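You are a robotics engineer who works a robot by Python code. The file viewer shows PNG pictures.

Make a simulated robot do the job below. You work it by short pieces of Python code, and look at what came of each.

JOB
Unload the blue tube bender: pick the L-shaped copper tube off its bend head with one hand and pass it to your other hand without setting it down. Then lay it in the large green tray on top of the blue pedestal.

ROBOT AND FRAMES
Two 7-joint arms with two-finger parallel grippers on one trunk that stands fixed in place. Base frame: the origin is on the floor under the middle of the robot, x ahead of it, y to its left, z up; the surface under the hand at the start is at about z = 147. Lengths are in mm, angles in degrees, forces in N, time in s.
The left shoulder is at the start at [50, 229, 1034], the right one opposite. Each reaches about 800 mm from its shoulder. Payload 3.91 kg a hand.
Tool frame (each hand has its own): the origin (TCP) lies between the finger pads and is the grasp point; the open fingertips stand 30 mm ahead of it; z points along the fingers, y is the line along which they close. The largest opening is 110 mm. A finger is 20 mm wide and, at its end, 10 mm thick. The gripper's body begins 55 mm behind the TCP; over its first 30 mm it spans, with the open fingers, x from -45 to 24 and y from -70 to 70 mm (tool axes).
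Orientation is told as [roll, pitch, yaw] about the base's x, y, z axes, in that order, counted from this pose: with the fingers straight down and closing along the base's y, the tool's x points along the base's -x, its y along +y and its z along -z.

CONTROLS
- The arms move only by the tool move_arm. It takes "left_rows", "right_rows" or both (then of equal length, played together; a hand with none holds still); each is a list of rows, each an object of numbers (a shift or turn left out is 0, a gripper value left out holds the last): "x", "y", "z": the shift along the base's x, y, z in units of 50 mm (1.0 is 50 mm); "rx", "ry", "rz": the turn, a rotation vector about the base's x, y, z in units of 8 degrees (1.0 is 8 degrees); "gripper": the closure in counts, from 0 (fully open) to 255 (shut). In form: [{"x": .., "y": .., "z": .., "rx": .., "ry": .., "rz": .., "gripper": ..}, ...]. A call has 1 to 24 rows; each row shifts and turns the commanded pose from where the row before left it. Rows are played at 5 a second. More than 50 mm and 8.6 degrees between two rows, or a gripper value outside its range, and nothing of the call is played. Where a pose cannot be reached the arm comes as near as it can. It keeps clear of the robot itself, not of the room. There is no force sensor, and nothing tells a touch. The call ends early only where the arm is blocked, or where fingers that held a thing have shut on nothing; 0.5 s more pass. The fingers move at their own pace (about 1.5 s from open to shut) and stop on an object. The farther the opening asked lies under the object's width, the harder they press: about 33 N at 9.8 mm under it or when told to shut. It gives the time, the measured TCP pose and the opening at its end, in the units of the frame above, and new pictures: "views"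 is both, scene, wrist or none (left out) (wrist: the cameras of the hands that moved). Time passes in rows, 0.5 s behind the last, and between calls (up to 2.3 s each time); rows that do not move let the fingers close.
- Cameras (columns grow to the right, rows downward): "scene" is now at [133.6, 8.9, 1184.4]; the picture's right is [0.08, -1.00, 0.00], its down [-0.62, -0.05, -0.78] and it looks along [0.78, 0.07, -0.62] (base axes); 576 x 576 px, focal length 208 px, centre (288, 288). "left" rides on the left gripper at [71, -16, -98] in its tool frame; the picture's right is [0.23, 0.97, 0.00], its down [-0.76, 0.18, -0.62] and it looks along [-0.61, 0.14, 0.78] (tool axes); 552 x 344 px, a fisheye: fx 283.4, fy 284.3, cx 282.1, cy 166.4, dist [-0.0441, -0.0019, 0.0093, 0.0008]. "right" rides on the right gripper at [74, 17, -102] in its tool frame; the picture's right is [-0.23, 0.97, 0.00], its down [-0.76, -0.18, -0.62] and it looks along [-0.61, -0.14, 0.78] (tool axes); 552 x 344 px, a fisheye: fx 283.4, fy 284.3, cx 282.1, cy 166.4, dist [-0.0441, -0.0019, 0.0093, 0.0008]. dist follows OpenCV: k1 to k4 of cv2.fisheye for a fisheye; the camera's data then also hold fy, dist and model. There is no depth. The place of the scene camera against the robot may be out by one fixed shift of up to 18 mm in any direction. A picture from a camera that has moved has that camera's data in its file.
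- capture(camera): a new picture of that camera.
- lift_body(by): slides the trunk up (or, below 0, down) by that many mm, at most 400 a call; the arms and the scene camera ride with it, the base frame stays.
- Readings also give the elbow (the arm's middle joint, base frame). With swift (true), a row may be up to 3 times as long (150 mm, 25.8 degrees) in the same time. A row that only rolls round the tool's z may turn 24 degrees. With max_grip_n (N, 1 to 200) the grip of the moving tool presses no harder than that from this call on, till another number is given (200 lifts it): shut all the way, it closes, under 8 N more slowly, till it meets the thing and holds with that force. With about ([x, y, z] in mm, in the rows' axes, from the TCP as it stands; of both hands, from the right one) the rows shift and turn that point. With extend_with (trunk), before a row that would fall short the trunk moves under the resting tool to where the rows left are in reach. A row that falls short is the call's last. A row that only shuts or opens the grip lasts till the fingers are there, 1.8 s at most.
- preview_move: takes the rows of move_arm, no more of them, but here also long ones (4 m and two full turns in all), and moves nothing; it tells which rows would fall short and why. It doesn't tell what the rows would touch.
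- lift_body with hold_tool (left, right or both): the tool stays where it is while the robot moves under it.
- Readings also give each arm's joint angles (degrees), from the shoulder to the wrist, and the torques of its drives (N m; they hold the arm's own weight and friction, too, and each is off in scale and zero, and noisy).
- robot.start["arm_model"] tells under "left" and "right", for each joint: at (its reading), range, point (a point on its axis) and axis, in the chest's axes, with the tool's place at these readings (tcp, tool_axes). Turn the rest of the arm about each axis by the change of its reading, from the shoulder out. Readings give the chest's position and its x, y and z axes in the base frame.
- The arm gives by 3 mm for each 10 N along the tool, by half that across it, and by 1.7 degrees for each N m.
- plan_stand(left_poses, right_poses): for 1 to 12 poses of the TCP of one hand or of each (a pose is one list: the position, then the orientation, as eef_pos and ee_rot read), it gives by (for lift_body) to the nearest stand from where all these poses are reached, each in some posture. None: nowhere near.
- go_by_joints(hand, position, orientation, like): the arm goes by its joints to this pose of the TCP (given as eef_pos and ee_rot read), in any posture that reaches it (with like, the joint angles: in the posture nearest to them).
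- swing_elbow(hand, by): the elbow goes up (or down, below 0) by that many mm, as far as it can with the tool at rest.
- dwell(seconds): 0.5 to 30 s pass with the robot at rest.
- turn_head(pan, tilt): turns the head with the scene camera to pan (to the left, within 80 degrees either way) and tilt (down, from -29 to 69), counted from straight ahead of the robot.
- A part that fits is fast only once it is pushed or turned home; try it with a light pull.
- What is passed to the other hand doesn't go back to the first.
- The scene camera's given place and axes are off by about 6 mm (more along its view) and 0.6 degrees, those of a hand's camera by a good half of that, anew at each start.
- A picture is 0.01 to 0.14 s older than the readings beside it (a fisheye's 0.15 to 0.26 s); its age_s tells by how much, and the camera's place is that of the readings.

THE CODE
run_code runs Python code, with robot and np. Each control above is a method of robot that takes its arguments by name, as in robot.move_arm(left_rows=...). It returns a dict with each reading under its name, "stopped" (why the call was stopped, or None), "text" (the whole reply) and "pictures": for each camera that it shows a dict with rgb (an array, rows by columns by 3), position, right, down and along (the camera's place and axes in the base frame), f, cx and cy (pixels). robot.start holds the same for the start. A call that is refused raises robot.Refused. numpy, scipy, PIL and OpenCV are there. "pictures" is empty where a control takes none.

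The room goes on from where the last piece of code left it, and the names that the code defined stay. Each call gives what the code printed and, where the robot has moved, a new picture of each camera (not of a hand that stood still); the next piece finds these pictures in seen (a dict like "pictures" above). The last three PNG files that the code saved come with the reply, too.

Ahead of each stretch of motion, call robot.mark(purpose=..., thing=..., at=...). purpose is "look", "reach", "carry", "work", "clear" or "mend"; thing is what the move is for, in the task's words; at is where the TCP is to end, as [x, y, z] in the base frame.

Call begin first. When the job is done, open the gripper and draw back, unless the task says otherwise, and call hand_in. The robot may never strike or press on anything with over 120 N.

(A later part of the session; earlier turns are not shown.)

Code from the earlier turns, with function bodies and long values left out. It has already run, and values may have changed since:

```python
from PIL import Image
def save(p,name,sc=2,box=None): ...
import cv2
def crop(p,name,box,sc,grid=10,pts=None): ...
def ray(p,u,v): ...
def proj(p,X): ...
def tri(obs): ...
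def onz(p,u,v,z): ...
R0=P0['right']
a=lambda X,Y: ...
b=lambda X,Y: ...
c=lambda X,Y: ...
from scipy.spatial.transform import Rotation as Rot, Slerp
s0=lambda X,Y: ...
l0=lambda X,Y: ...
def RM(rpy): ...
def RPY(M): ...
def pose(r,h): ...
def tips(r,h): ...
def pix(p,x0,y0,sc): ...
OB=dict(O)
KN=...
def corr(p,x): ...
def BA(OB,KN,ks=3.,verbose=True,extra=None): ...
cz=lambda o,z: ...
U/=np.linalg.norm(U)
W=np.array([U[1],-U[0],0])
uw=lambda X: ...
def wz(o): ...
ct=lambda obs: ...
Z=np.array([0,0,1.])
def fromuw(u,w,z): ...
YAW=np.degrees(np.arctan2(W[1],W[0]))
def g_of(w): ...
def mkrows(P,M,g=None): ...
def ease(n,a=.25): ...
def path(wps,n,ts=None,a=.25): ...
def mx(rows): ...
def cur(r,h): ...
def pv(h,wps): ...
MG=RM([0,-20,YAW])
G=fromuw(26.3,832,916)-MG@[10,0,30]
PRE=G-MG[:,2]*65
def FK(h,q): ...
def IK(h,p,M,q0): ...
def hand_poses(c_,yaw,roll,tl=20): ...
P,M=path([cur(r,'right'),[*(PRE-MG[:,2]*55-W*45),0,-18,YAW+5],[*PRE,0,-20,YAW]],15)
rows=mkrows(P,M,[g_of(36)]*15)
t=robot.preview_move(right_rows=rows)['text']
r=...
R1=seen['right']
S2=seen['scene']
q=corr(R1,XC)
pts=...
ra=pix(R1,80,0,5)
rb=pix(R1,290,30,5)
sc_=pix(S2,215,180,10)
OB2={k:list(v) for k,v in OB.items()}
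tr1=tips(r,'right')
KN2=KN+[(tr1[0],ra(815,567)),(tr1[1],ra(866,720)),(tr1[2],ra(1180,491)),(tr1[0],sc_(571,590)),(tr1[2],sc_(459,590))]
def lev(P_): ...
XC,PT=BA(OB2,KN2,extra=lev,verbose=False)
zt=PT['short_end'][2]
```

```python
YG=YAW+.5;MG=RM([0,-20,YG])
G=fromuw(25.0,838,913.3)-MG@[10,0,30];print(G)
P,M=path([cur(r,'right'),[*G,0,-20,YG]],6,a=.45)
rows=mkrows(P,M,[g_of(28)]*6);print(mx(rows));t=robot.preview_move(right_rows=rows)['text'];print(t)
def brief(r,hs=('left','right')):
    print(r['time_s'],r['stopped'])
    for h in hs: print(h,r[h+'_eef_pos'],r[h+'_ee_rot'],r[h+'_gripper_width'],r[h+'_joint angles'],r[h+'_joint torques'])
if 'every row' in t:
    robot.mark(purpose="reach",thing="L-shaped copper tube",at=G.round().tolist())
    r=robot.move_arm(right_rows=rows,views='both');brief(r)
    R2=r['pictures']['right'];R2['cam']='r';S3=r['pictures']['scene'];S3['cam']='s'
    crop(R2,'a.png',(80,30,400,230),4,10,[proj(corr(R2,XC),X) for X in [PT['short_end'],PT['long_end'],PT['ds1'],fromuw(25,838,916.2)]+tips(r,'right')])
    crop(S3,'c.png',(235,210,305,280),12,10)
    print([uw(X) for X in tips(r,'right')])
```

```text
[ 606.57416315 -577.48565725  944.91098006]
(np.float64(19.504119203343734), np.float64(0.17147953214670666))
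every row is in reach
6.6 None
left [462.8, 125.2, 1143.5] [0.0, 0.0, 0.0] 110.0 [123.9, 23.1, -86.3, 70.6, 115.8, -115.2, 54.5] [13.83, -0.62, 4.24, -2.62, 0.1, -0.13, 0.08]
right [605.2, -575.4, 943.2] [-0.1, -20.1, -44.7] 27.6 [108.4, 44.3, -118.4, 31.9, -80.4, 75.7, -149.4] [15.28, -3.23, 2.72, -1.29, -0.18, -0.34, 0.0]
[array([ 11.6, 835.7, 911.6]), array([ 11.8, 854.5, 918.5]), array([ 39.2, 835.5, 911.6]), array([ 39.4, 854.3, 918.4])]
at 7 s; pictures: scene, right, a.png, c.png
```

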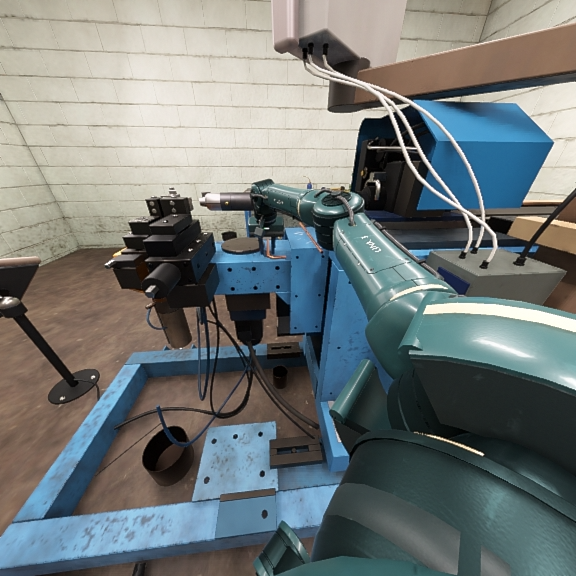

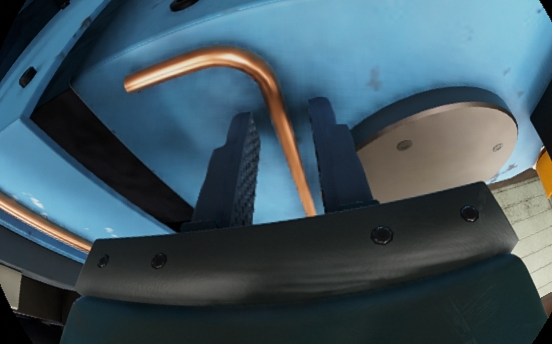

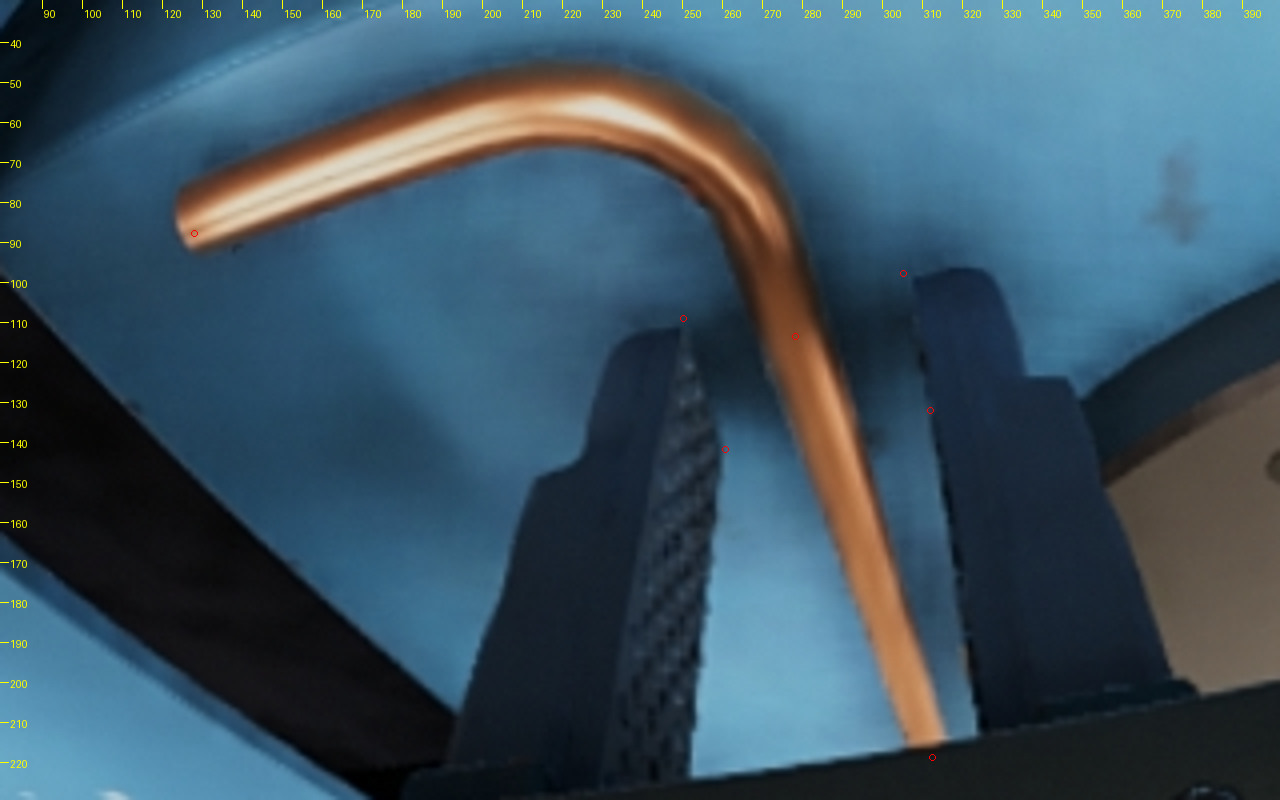

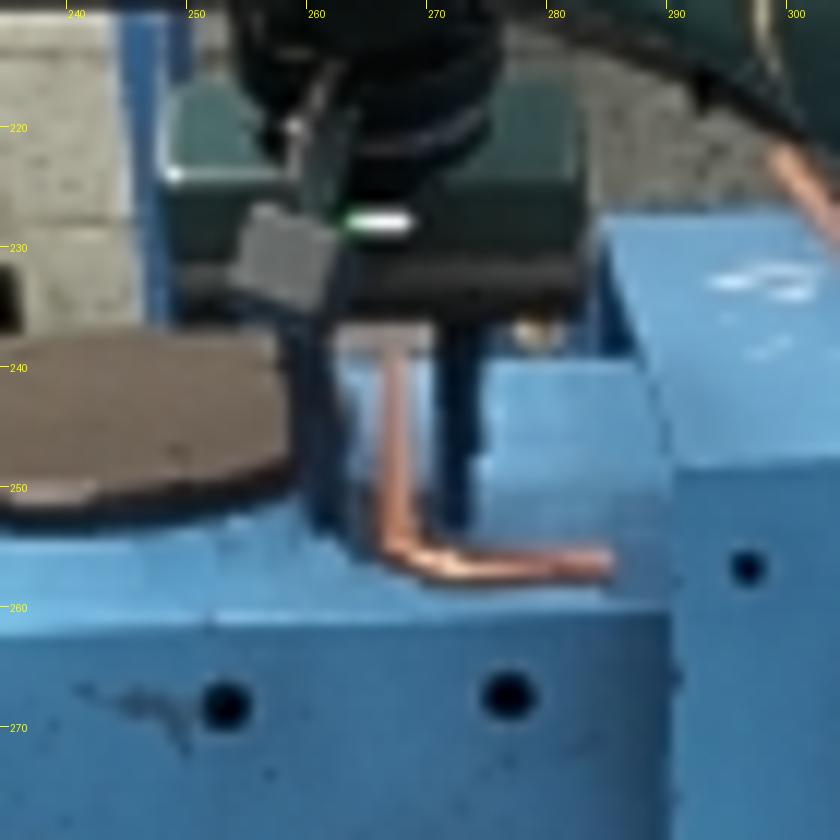

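```python
rc=pix(R2,80,30,4)
R2b=seen['right'];R2b['cam']='r';print(R2['position'],R2b['position'])
def blob(p,u,v,rad=9):
    g=np.asarray(p['rgb']).astype(float).mean(2);u=int(round(u));v=int(round(v));w=g[v-rad:v+rad+1,u-rad:u+rad+1]
    th=(np.median(np.r_[w[0],w[-1],w[:,0],w[:,-1]])+np.percentile(w,8))/2;m=w<th;yy,xx=np.nonzero(m);return (p,u-rad+xx.mean(),v-rad+yy.mean())
print(blob(R2,404,146)[1:],blob(R2b,404,146)[1:],blob(R2,498,147,7)[1:])
OB3={k:list(v) for k,v in OB2.items()}
OB3['short_end']+=[rc(186,220)];OB3['ds1']+=[blob(R2,404,146)];OB3['ds2']+=[blob(R2,498,147,7)];OB3['h7']+=[(R2,27.5,77.5)]
OB3['stain']=[rc(1185,228),ra(1338,262)];OB3['stain2']=[rc(1181,165),ra(1322,205)]
XC,PT=BA(OB3,KN2,extra=lev,verbose=False);print(XC.round(1))
for k in['short_end','long_end','h7','ds1','ds2','stain','stain2']:
    print(k,PT[k].round(1),uw(PT[k]),[round(float(np.linalg.norm(proj(corr(p,XC),PT[k])-[u,v])),1) for p,u,v in OB3[k]])
zt=PT['short_end'][2]
for e1,e2 in[(rc(760,345),rc(828,330)),(rc(812,500),rc(872,485)),(rc(900,735),rc(944,727))]:
    A_,B_=cz(e1,zt),cz(e2,zt);print(uw((A_+B_)/2),np.linalg.norm(A_-B_).round(1))
crop(R2b,'a.png',(80,30,400,230),4,10)
```

```text
[ 543.1 -490.8 1013.6] [ 543.1 -490.8 1013.6]
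(np.float64(403.4032258064516), np.float64(144.93548387096774)) (np.float64(403.44354838709677), np.float64(144.88709677419354)) (np.float64(496.4901960784314), np.float64(147.13725490196077))
[ -0.    1.3   8.8  -0.4   0.2  -0.1  -0.2  -0.5   8.1   0.    0.3  -0.3
   3.    2.1 -11.6  -0.1   0.3  -0.   -4.7   6.9 -11.4]
short_end [ 534.3 -590.6  916.7] [-35.7 795.6 916.7] [0.2, 0.2, 2.3, 0.4, 0.6]
long_end [ 711.3 -681.4  916.8] [ 26.3 984.6 916.8] [0.2, 0.4, 0.1]
h7 [ 485.1 -591.3  927.6] [-71.1 761.5 927.6] [0.0, 0.4, 0.8, 0.0, 0.4]
ds1 [ 677.4 -556.   925. ] [ 90.5 871.7 925. ] [0.3, 0.4, 0.5, 0.4]
ds2 [ 754.9 -513.3  925.1] [175.6 895.9 925.1] [0.2, 0.1, 0.1, 0.1]
stain [ 645.6 -543.7  906.5] [ 76.5 840.5 906.5] [0.1, 0.1]
stain2 [ 635.9 -536.1  907.8] [ 74.9 828.3 907.8] [0.4, 0.8]
[ 24.7 837.6 916.7] 8.5
[ 24.5 871.9 916.7] 9.0
[ 25.5 967.2 916.7] 9.8
at 7 s; pictures: a.png
```

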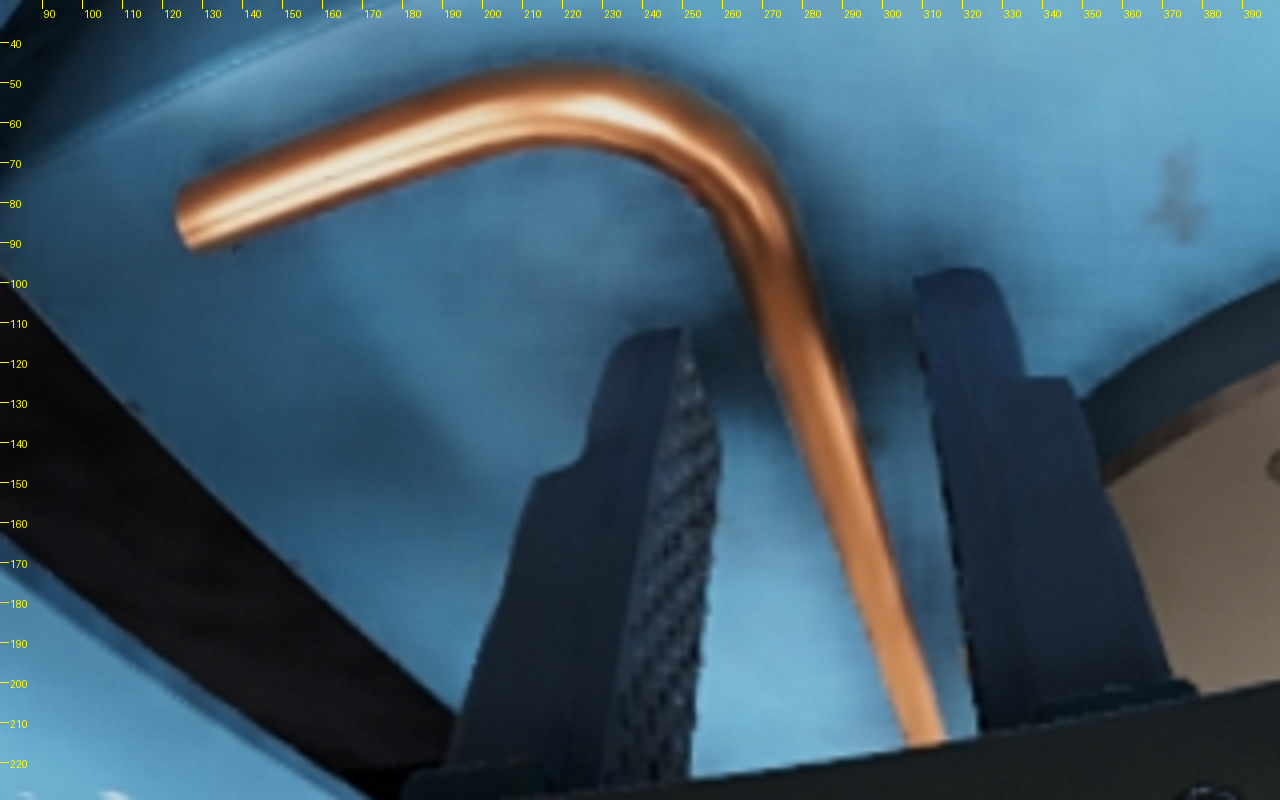

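```python
from scipy import ndimage as ndi
def projN(p,X):
    d=X-p['position'];c0,c1,c2=d@p['right'],d@p['down'],d@p['along']
    if p.get('model')=='fisheye':
        r_=np.hypot(c0,c1);t=np.arctan2(r_,c2);k=p['dist'];td=t*(1+k[0]*t**2+k[1]*t**4+k[2]*t**6+k[3]*t**8)
        return p['cx']+p['f']*td*c0/r_,p['cy']+p['fy']*td*c1/r_
    return p['cx']+p['f']*c0/c2,p['cy']+p['f']*c1/c2
def rect(p,z,u0,u1,w0,w1,st=.25):
    uu,ww=np.meshgrid(np.arange(u0,u1,st),np.arange(w0,w1,st));X=uu[...,None]*U+ww[...,None]*W+z*Z
    x,y=projN(corr(p,XC),X);return cv2.remap(np.asarray(p['rgb']).astype('float32'),x.astype('float32'),y.astype('float32'),cv2.INTER_CUBIC)
def ncc(A,B,sg=20):
    A=A.mean(2);B=B.mean(2);A=A-ndi.gaussian_filter(A,sg);B=B-ndi.gaussian_filter(B,sg);A=A[12:-12,12:-12];B=B[12:-12,12:-12];return float((A*B).sum()/np.sqrt((A*A).sum()*(B*B).sum()))
print('stain',[(z,round(ncc(rect(R1,z,64,86,815,845),rect(R2,z,64,86,815,845)),2)) for z in range(902,920)])
print('ds1',[(z,round(ncc(rect(R1,z,78,103,858,885),rect(R2,z,78,103,858,885)),2)) for z in range(918,932)])
for z in (910,913,916,919,922):
    out=[]
    for p in (R0,R1,R2):
        I=rect(p,z,-28,-8,775,820);m=(I[...,0]-I[...,2]).mean(1);th=(m.max()*.35+np.median(np.r_[m[:20],m[-20:]])*.65);i=np.nonzero(m>th)[0];out.append((775+i[0]*.25,775+i[-1]*.25,775+(i[0]+i[-1])/8))
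    print(z,out)
Image.fromarray(np.clip(np.hstack([rect(p,912,-60,110,765,900) for p in(R1,R2)]),0,255).astype('uint8')).save('a.png')
```

```text
stain [(902, 0.81), (903, 0.87), (904, 0.91), (905, 0.94), (906, 0.95), (907, 0.95), (908, 0.95), (909, 0.93), (910, 0.89), (911, 0.85), (912, 0.8), (913, 0.75), (914, 0.69), (915, 0.64), (916, 0.59), (917, 0.54), (918, 0.49), (919, 0.44)]
ds1 [(918, 0.39), (919, 0.53), (920, 0.65), (921, 0.75), (922, 0.84), (923, 0.93), (924, 0.97), (925, 0.93), (926, 0.84), (927, 0.71), (928, 0.59), (929, 0.5), (930, 0.47), (931, 0.43)]
910 [(np.float64(794.75), np.float64(811.25), np.float64(803.0)), (np.float64(795.25), np.float64(806.0), np.float64(800.625)), (np.float64(794.5), np.float64(805.5), np.float64(800.0))]
913 [(np.float64(791.0), np.float64(807.5), np.float64(799.25)), (np.float64(793.75), np.float64(804.5), np.float64(799.125)), (np.float64(792.75), np.float64(803.5), np.float64(798.125))]
916 [(np.float64(787.25), np.float64(803.75), np.float64(795.5)), (np.float64(792.25), np.float64(802.75), np.float64(797.5)), (np.float64(791.25), np.float64(801.5), np.float64(796.375))]
919 [(np.float64(783.5), np.float64(800.0), np.float64(791.75)), (np.float64(790.75), np.float64(801.0), np.float64(795.875)), (np.float64(789.5), np.float64(799.5), np.float64(794.5))]
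922 [(np.float64(780.0), np.float64(796.0), np.float64(788.0)), (np.float64(789.25), np.float64(799.5), np.float64(794.375)), (np.float64(787.75), np.float64(797.5), np.float64(792.625))]
at 7 s; pictures: a.png
```

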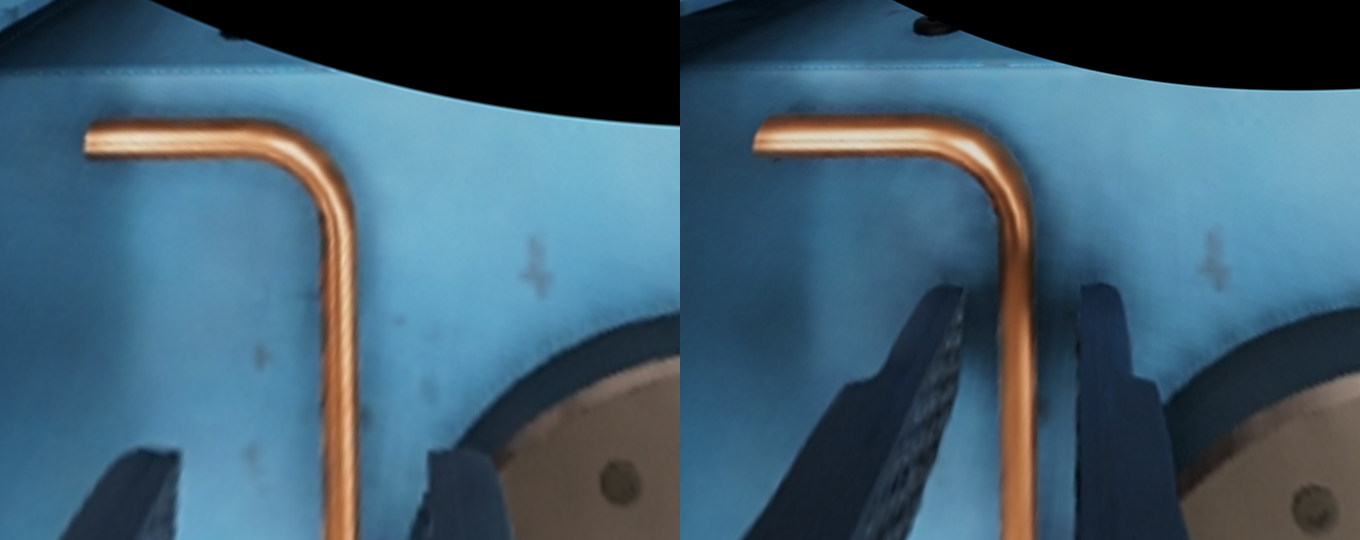

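```python
robot.mark(purpose="reach",thing="L-shaped copper tube",at=[605,-576,940])
r=robot.move_arm(right_rows=[{'z':-2.8/50},{'gripper':255}],views='both');brief(r,['right'])
rG=r
R3=r['pictures']['right'];R3['cam']='r'
crop(R3,'a.png',(80,30,400,230),4,10)
print([uw(X) for X in tips(r,'right')])
```

```text
7.4 None
right [604.3, -576.4, 943.1] [0.0, -20.3, -44.8] 8.1 [108.2, 44.3, -118.3, 31.6, -80.4, 75.5, -149.5] [11.53, -4.82, 2.11, -0.78, 0.33, -0.22, -0.04]
[array([ 20.1, 835.8, 911.5]), array([ 20.3, 854.6, 918.4]), array([ 28.2, 835.8, 911.5]), array([ 28.4, 854.5, 918.4])]
at 7 s; pictures: scene, right, a.png
```

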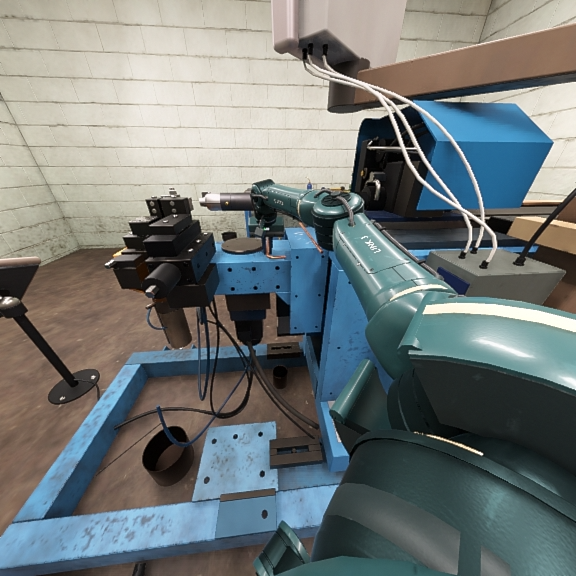

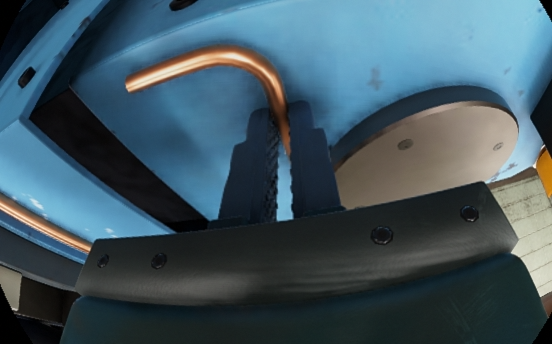

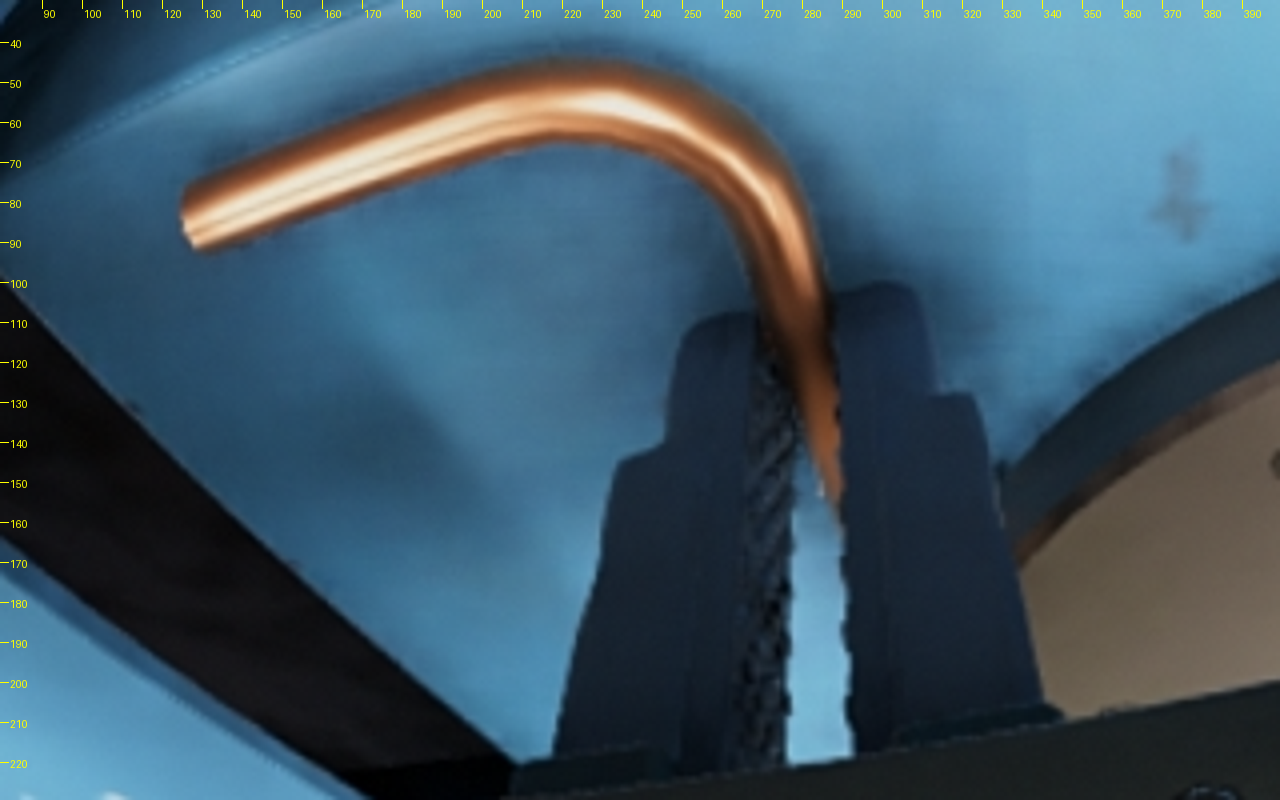

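```python
p0=np.array(r['right_eef_pos'])
P,M=path([cur(r,'right'),[*(p0+Z*20-W*2),*r['right_ee_rot']],[*(p0+Z*55-W*25),*r['right_ee_rot']]],5,a=.45)
rows=mkrows(P,M);print(mx(rows))
robot.mark(purpose="carry",thing="L-shaped copper tube",at=[355,-10,1050])
r=robot.move_arm(right_rows=rows,views='both');brief(r,['right'])
R4=r['pictures']['right'];R4['cam']='r';S4=r['pictures']['scene'];S4['cam']='s'
crop(R4,'a.png',(80,30,400,230),4,10);crop(S4,'c.png',(225,195,315,280),10,10)
```

```text
(np.float64(21.438730701648296), np.float64(0.0))
8.9 None
right [588.6, -558.2, 993.6] [-0.1, -20.1, -44.7] 8.1 [117.1, 47.3, -119.1, 41.2, -83.4, 81.6, -144.7] [15.27, -4.93, 3.25, -1.41, -0.33, -0.28, -0.02]
at 9 s; pictures: scene, right, a.png, c.png
```

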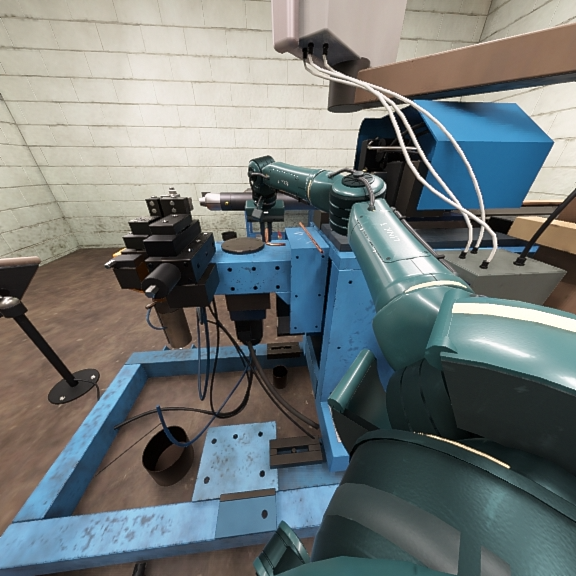

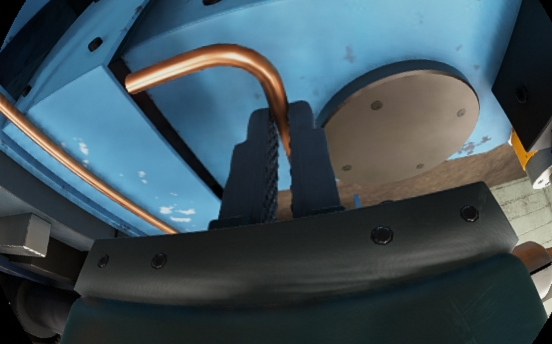

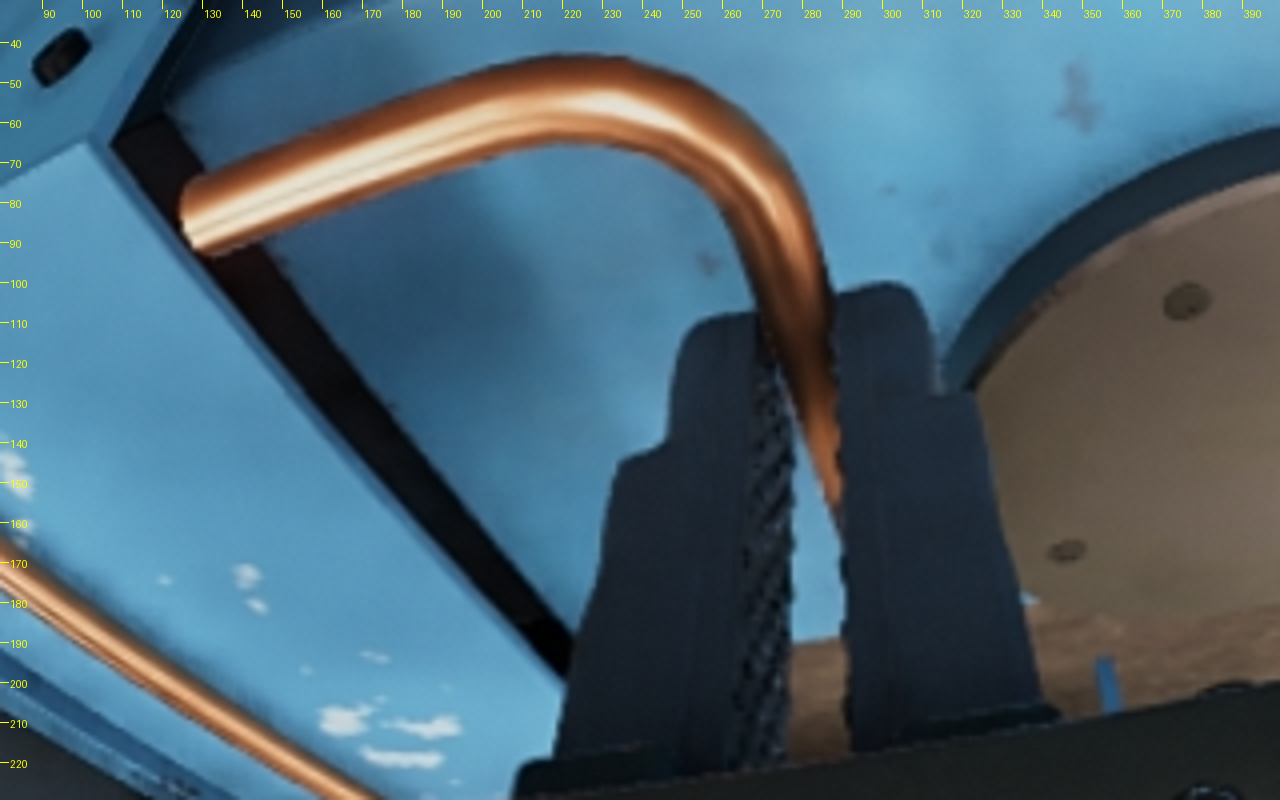

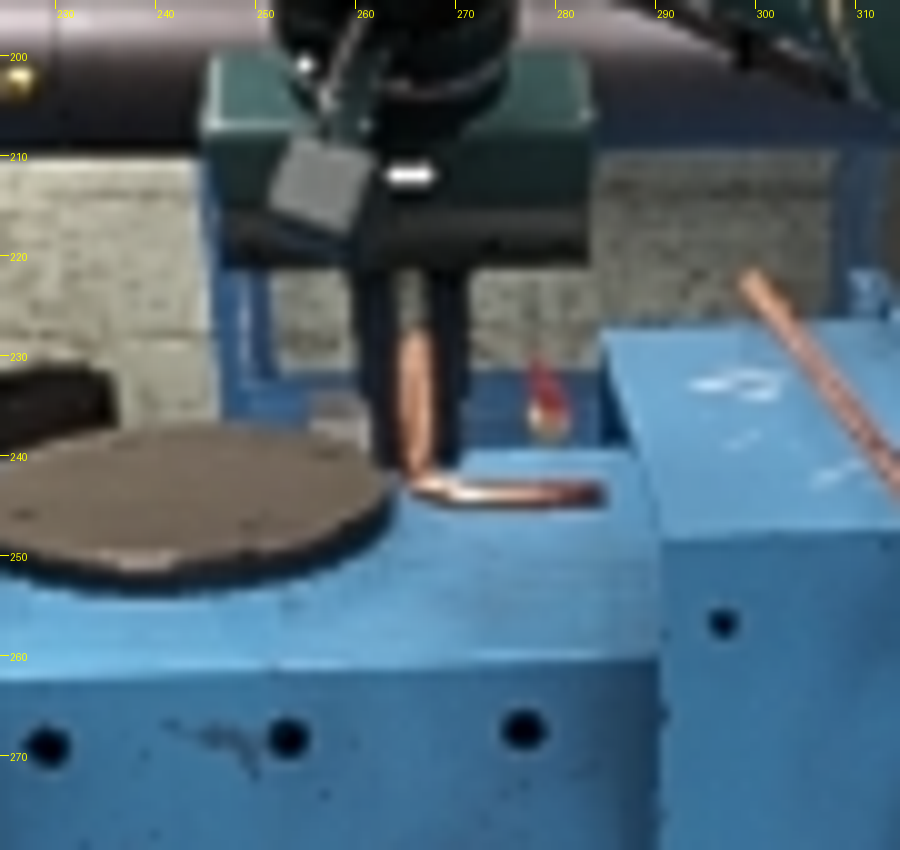

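```python
pG,MGr=pose(rG,'right')
tube_w=[fromuw(u,w,916) for u,w in[(-36,796.5),(-15,796.5),(3,796.5),(18,803),(24.2,818),(24.2,836),(24.6,880),(25,920),(25.3,950),(25.6,985)]]
TUBE=np.array([MGr.T@(X-pG) for X in tube_w]);print(TUBE.round(1))
HY=57;F=Rot.from_euler('z',HY,degrees=True).as_matrix();cR=np.array([360,0,1010.])
MHr=RM([0,-20,HY]);MHl=RM([0,-20,HY-180])
HR=cR-MHr@[10,0,30];HL=cR+F@[82,0,-2]-MHl@[10,0,30];HLp=HL-MHl[:,2]*50+F@[15,0,0]
print(HR,HL,HLp)
def tw(u,w,z,yaw): return [*(fromuw(u,w,z)-RM([0,-20,yaw])@[10,0,30]),0,-20,yaw]
n=24
Pr,Mr=path([cur(r,'right'),tw(30,660,1005,-35),tw(100,420,1025,10),[*HR,0,-20,HY]],n,a=.2)
Pl,Ml=path([cur(r,'left'),[445,135,1120,0,-14,-65],[*HLp,0,-20,HY-180]],21,a=.2);Pl+=[Pl[-1]]*3;Ml+=[Ml[-1]]*3
rr=mkrows(Pr,Mr);lr=mkrows(Pl,Ml,[g_of(36)]*n);print(mx(rr),mx(lr))
def box(x,y,z,st=10): return np.array(np.meshgrid(*[np.linspace(a_,b_,max(2,int((b_-a_)/st)+1)) for a_,b_ in(x,y,z)])).reshape(3,-1).T
HAND=np.vstack([box((-10,10),(-35,35),(-55,30)),box((-45,30),(-70,70),(-125,-55)),box((-45,45),(-45,45),(-235,-125)),box((50,100),(-40,40),(-135,-85))])
from scipy.spatial import cKDTree
def ub(u,w,z): B=box(u,w,z);return B[:,:1]*U+B[:,1:2]*W+B[:,2:]*Z
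ENV=cKDTree(np.vstack([ub((235,310),(515,640),(915,992)),ub((215,420),(620,1000),(850,985)),ub((260,420),(655,1000),(985,1110)),ub((-400,260),(901,959),(1046,1104)),ub((-175,-50),(762,1025),(940,957)),ub((-138,-115),(700,1075),(957,970))]))
for i in range(0,n+1,2):
    hr=HAND@Mr[i].T+Pr[i];hl=HAND@Ml[i].T+Pl[i];tb=TUBE@Mr[i].T+Pr[i];tl_=cKDTree(hl)
    print(i,[round(float(v)) for v in(ENV.query(hr)[0].min(),ENV.query(tb)[0].min(),tl_.query(hr)[0].min(),tl_.query(tb)[0].min())])
print(robot.preview_move(right_rows=rr,left_rows=lr)['text'])
k=[0,4,8,12,16,20,24]
print(robot.preview_move(right_rows=mkrows([Pr[i] for i in k]+[HR],[Mr[i] for i in k]+[MHr]),left_rows=mkrows([Pl[i] for i in k]+[HL],[Ml[i] for i in k]+[MHl]))['text'])
```

```text
[[ 4.580e+01 -5.980e+01  1.200e+01]
 [ 4.560e+01 -3.880e+01  1.200e+01]
 [ 4.550e+01 -2.080e+01  1.210e+01]
 [ 3.920e+01 -5.900e+00  1.440e+01]
 [ 2.510e+01  2.000e-01  1.960e+01]
 [ 8.200e+00  0.000e+00  2.580e+01]
 [-3.300e+01  1.000e-01  4.110e+01]
 [-7.050e+01  1.000e-01  5.500e+01]
 [-9.870e+01  1.000e-01  6.540e+01]
 [-1.315e+02  1.000e-01  7.750e+01]]
[ 3.59529607e+02 -7.24341396e-01  1.04161098e+03] [ 405.13079367   69.49532797 1039.61098006] [ 422.61425524   96.41749788 1086.5956111 ]
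(np.float64(36.77545327106505), np.float64(7.038978405730097)) (np.float64(8.653559132125224), np.float64(7.447672244081819))
0 [41, 18, 494, 640]
2 [42, 22, 483, 627]
4 [48, 59, 451, 589]
6 [91, 85, 409, 536]
8 [142, 138, 372, 488]
10 [149, 100, 333, 443]
12 [143, 73, 300, 399]
14 [151, 40, 252, 317]
16 [141, 93, 200, 209]
18 [157, 164, 145, 108]
20 [191, 175, 106, 41]
22 [200, 190, 86, 41]
24 [205, 196, 80, 41]
every row is in reach
every row is in reach
at 9 s; pictures: scene
```

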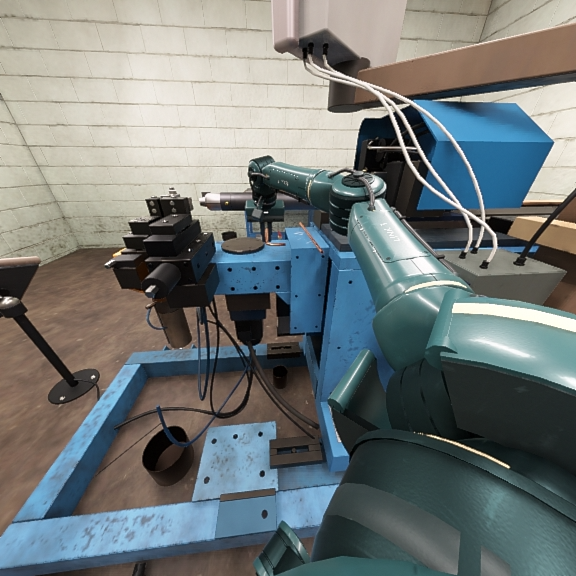

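```python
Pr,Mr=path([cur(r,'right'),tw(30,660,1005,-37),tw(80,395,1028,8),[*HR,0,-20,HY]],n,a=.2)
rr=mkrows(Pr,Mr);print(mx(rr))
print([round(float(ENV.query(TUBE@Mr[i].T+Pr[i])[0].min())) for i in range(n+1)])
print([round(float(cKDTree(HAND@Ml[i].T+Pl[i]).query(TUBE@Mr[i].T+Pr[i])[0].min())) for i in range(n+1)])
t=robot.preview_move(right_rows=rr,left_rows=lr)['text'];print(t)
if 'every row' in t and 'short' not in t:
    robot.mark(purpose="carry",thing="L-shaped copper tube",at=HR.round().tolist())
    r=robot.move_arm(right_rows=rr,left_rows=lr,views='none');brief(r)
    robot.mark(purpose="look",thing="L-shaped copper tube",at=HR.round().tolist())
    r=robot.turn_head(pan=22,tilt=33);brief(r)
```

```text
(np.float64(41.784945902342834), np.float64(7.329746734343496))
[18, 19, 22, 36, 59, 62, 86, 116, 137, 132, 115, 98, 91, 69, 63, 85, 117, 150, 183, 190, 189, 191, 193, 195, 196]
[640, 637, 627, 611, 588, 561, 534, 508, 483, 460, 437, 415, 391, 353, 307, 252, 198, 145, 97, 57, 38, 38, 41, 41, 41]
every row is in reach
14.1 None
left [422.7, 97.9, 1085.1] [-0.1, -19.9, -122.9] 35.9 [110.1, 31.7, -76.2, 85.8, 125.1, -104.7, -56.7] [14.08, -0.81, 5.19, -2.09, 0.33, 0.04, 0.08]
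right [360.0, -2.7, 1042.8] [0.2, -20.3, 56.9] 8.1 [130.9, 27.1, -97.2, 112.1, -60.8, 69.7, -153.4] [10.89, 0.16, 4.52, -3.24, -0.21, -0.4, -0.01]
15.9 None
left [422.8, 98.0, 1085.1] [-0.1, -19.9, -122.9] 35.9 [110.1, 31.7, -76.2, 85.8, 125.1, -104.7, -56.7] [14.04, -1.29, 5.13, -2.01, 0.33, 0.06, 0.08]
right [360.0, -2.5, 1042.6] [0.2, -20.4, 56.8] 8.1 [130.9, 27.1, -97.3, 112.0, -60.9, 69.6, -153.3] [10.55, 0.36, 4.75, -3.36, -0.16, -0.31, -0.06]
at 16 s; pictures: scene, right, left
```

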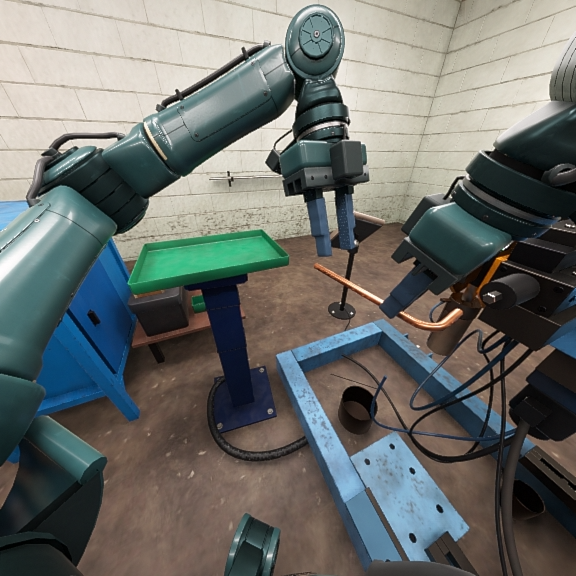

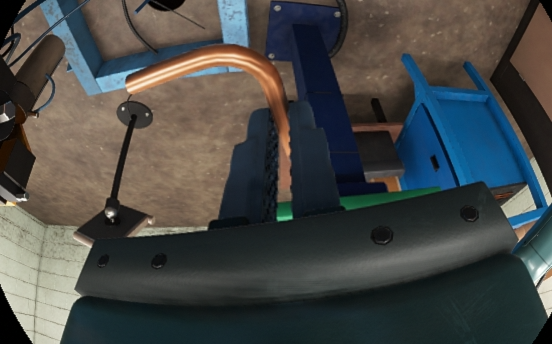

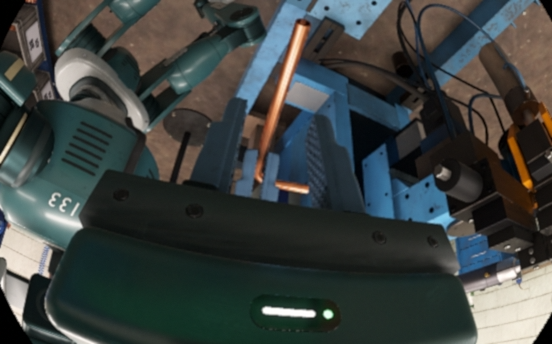

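```python
S5=seen['scene'];S5['cam']='s';L5=seen['left'];L5['cam']='l';R5=seen['right'];R5['cam']='r';r5=r
pr_,Mr_=pose(r,'right');TB=TUBE@Mr_.T+pr_;print(TB[[0,5,-1]].round(1))
PP=list(TB)+tips(r,'right')+tips(r,'left')
crop(S5,'a.png',(295,210,475,345),7,10,[proj(corr(S5,XC),X) for X in PP])
crop(L5,'b.png',(190,0,380,215),5,10,[proj(corr(L5,XC),X) for X in PP])
crop(S5,'c.png',(115,215,305,315),7,10,[proj(corr(S5,XC),PT[k]) for k in PT if k.startswith('t_')])
```

```text
[[ 388.8  -67.6 1015.2]
 [ 360.6   -1.4 1015.5]
 [ 441.9  123.5 1015.8]]
at 16 s; pictures: a.png, b.png, c.png
```

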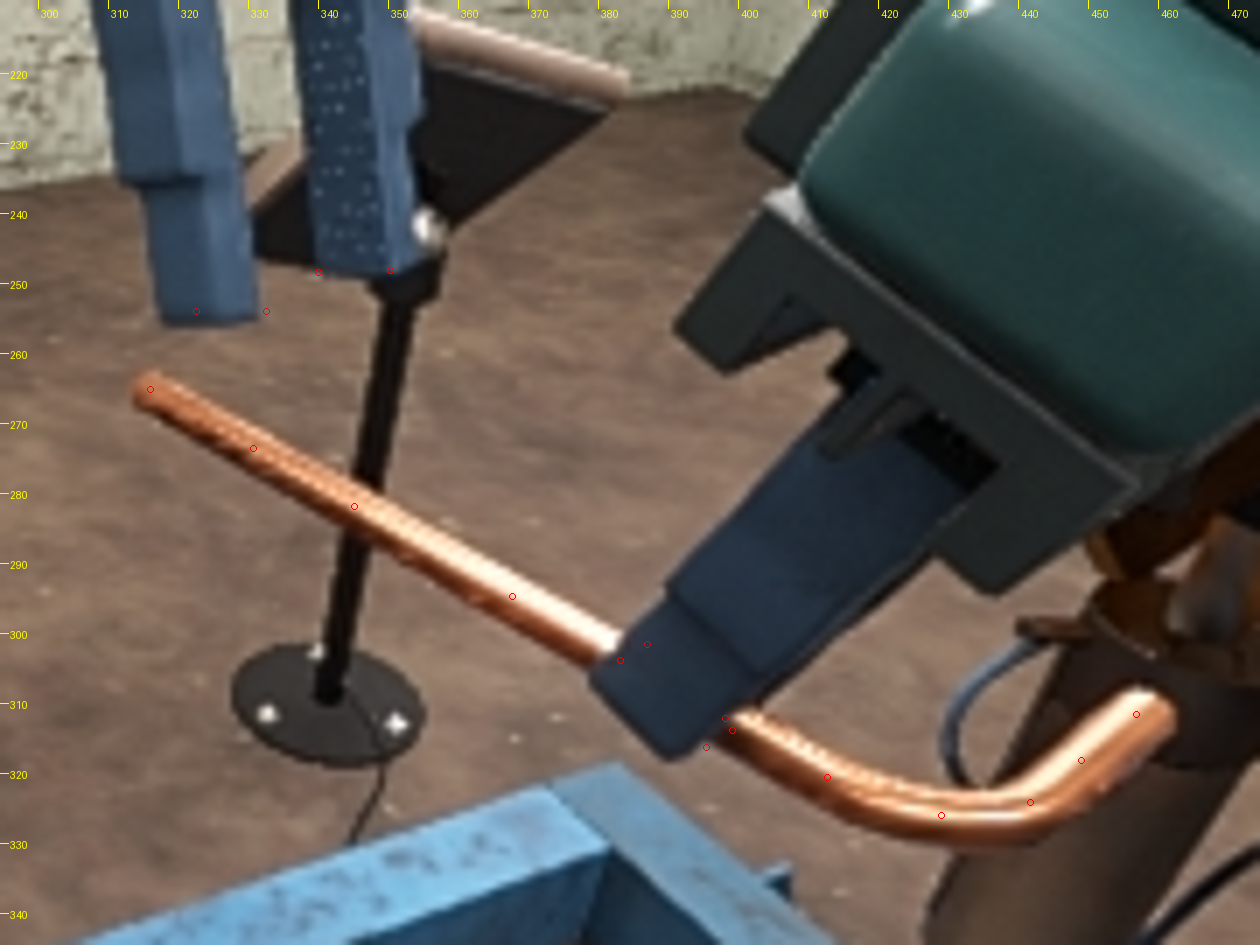

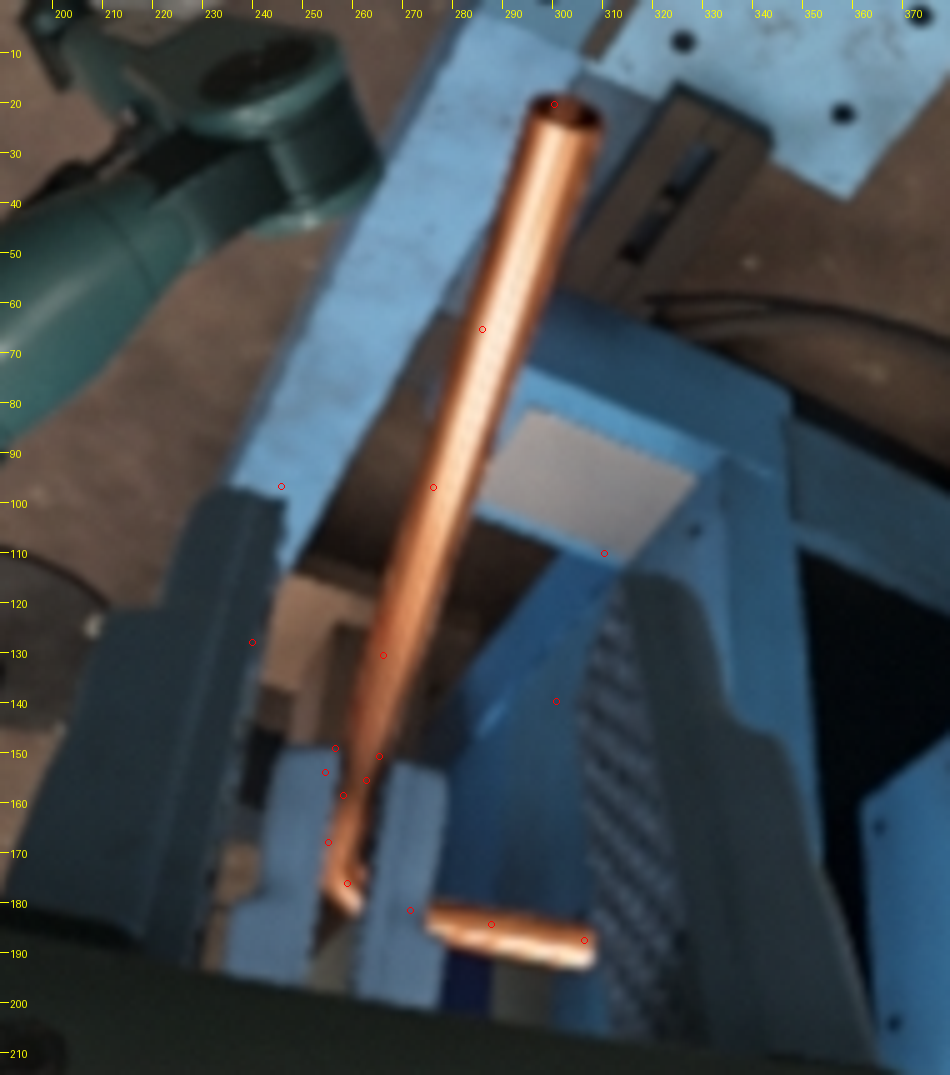

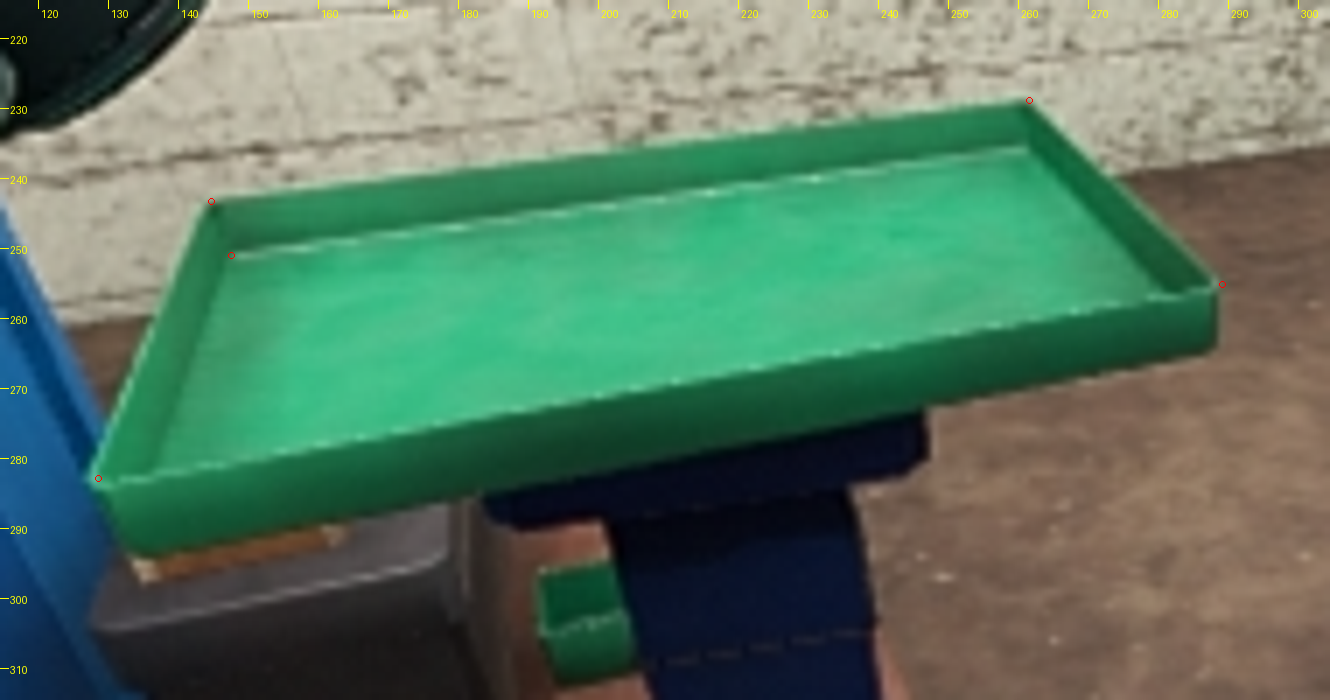

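```python
dT=(TB[-1]-TB[5])/np.linalg.norm(TB[-1]-TB[5]);yl=np.degrees(np.arctan2(dT[1],dT[0]))-180
MHl=RM([0,-20,yl]);HL=TB[5]+dT*82-Z*6-MHl@[10,0,30];print(HL,yl)
P,M=path([cur(r,'left'),[*HL,0,-20,yl]],6,a=.45)
rows=mkrows(P,M,[g_of(28)]*6);t=robot.preview_move(left_rows=rows)['text'];print(t)
if 'every row' in t:
    robot.mark(purpose="reach",thing="L-shaped copper tube",at=HL.round().tolist())
    r=robot.move_arm(left_rows=rows,views='both');brief(r)
    S6=r['pictures']['scene'];S6['cam']='s';L6=r['pictures']['left'];L6['cam']='l';r6=r
    pr_,Mr_=pose(r,'right');TB=TUBE@Mr_.T+pr_;pl_,Ml_=pose(r,'left');print(((TB-pl_)@Ml_).round(1));print(TB[7],tips(r,'left')[0])
    PP=list(TB)+tips(r,'left')
    crop(S6,'a.png',(295,210,475,345),7,10,[proj(corr(S6,XC),X) for X in PP])
    crop(L6,'b.png',(190,0,380,230),5,10,[proj(corr(L6,XC),X) for X in PP])
```

```text
[ 405.83119902   68.07007697 1041.25693347] -123.09503197067698
every row is in reach
17.4 None
left [405.1, 67.4, 1041.3] [-0.2, -19.9, -122.8] 27.3 [107.0, 31.4, -78.7, 93.9, 123.3, -97.0, -52.4] [13.7, -1.19, 5.29, -2.12, 0.27, 0.12, 0.09]
right [360.1, -2.5, 1042.6] [0.2, -20.4, 56.8] 8.1 [130.9, 27.1, -97.3, 112.1, -60.9, 69.6, -153.3] [10.64, 0.24, 4.7, -3.36, -0.16, -0.34, -0.05]
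[[-1.061e+02  5.980e+01  6.590e+01]
 [-1.058e+02  3.880e+01  6.580e+01]
 [-1.056e+02  2.080e+01  6.570e+01]
 [-9.930e+01  5.800e+00  6.340e+01]
 [-8.510e+01 -1.000e-01  5.830e+01]
 [-6.820e+01  1.000e-01  5.210e+01]
 [-2.680e+01  3.000e-01  3.710e+01]
 [ 1.080e+01  4.000e-01  2.340e+01]
 [ 3.890e+01  5.000e-01  1.310e+01]
 [ 7.180e+01  7.000e-01  1.200e+00]]
[ 406.54474639   69.03110023 1015.64949388] [ 393.10915732   74.18508173 1009.73253482]
at 17 s; pictures: scene, left, a.png, b.png
```

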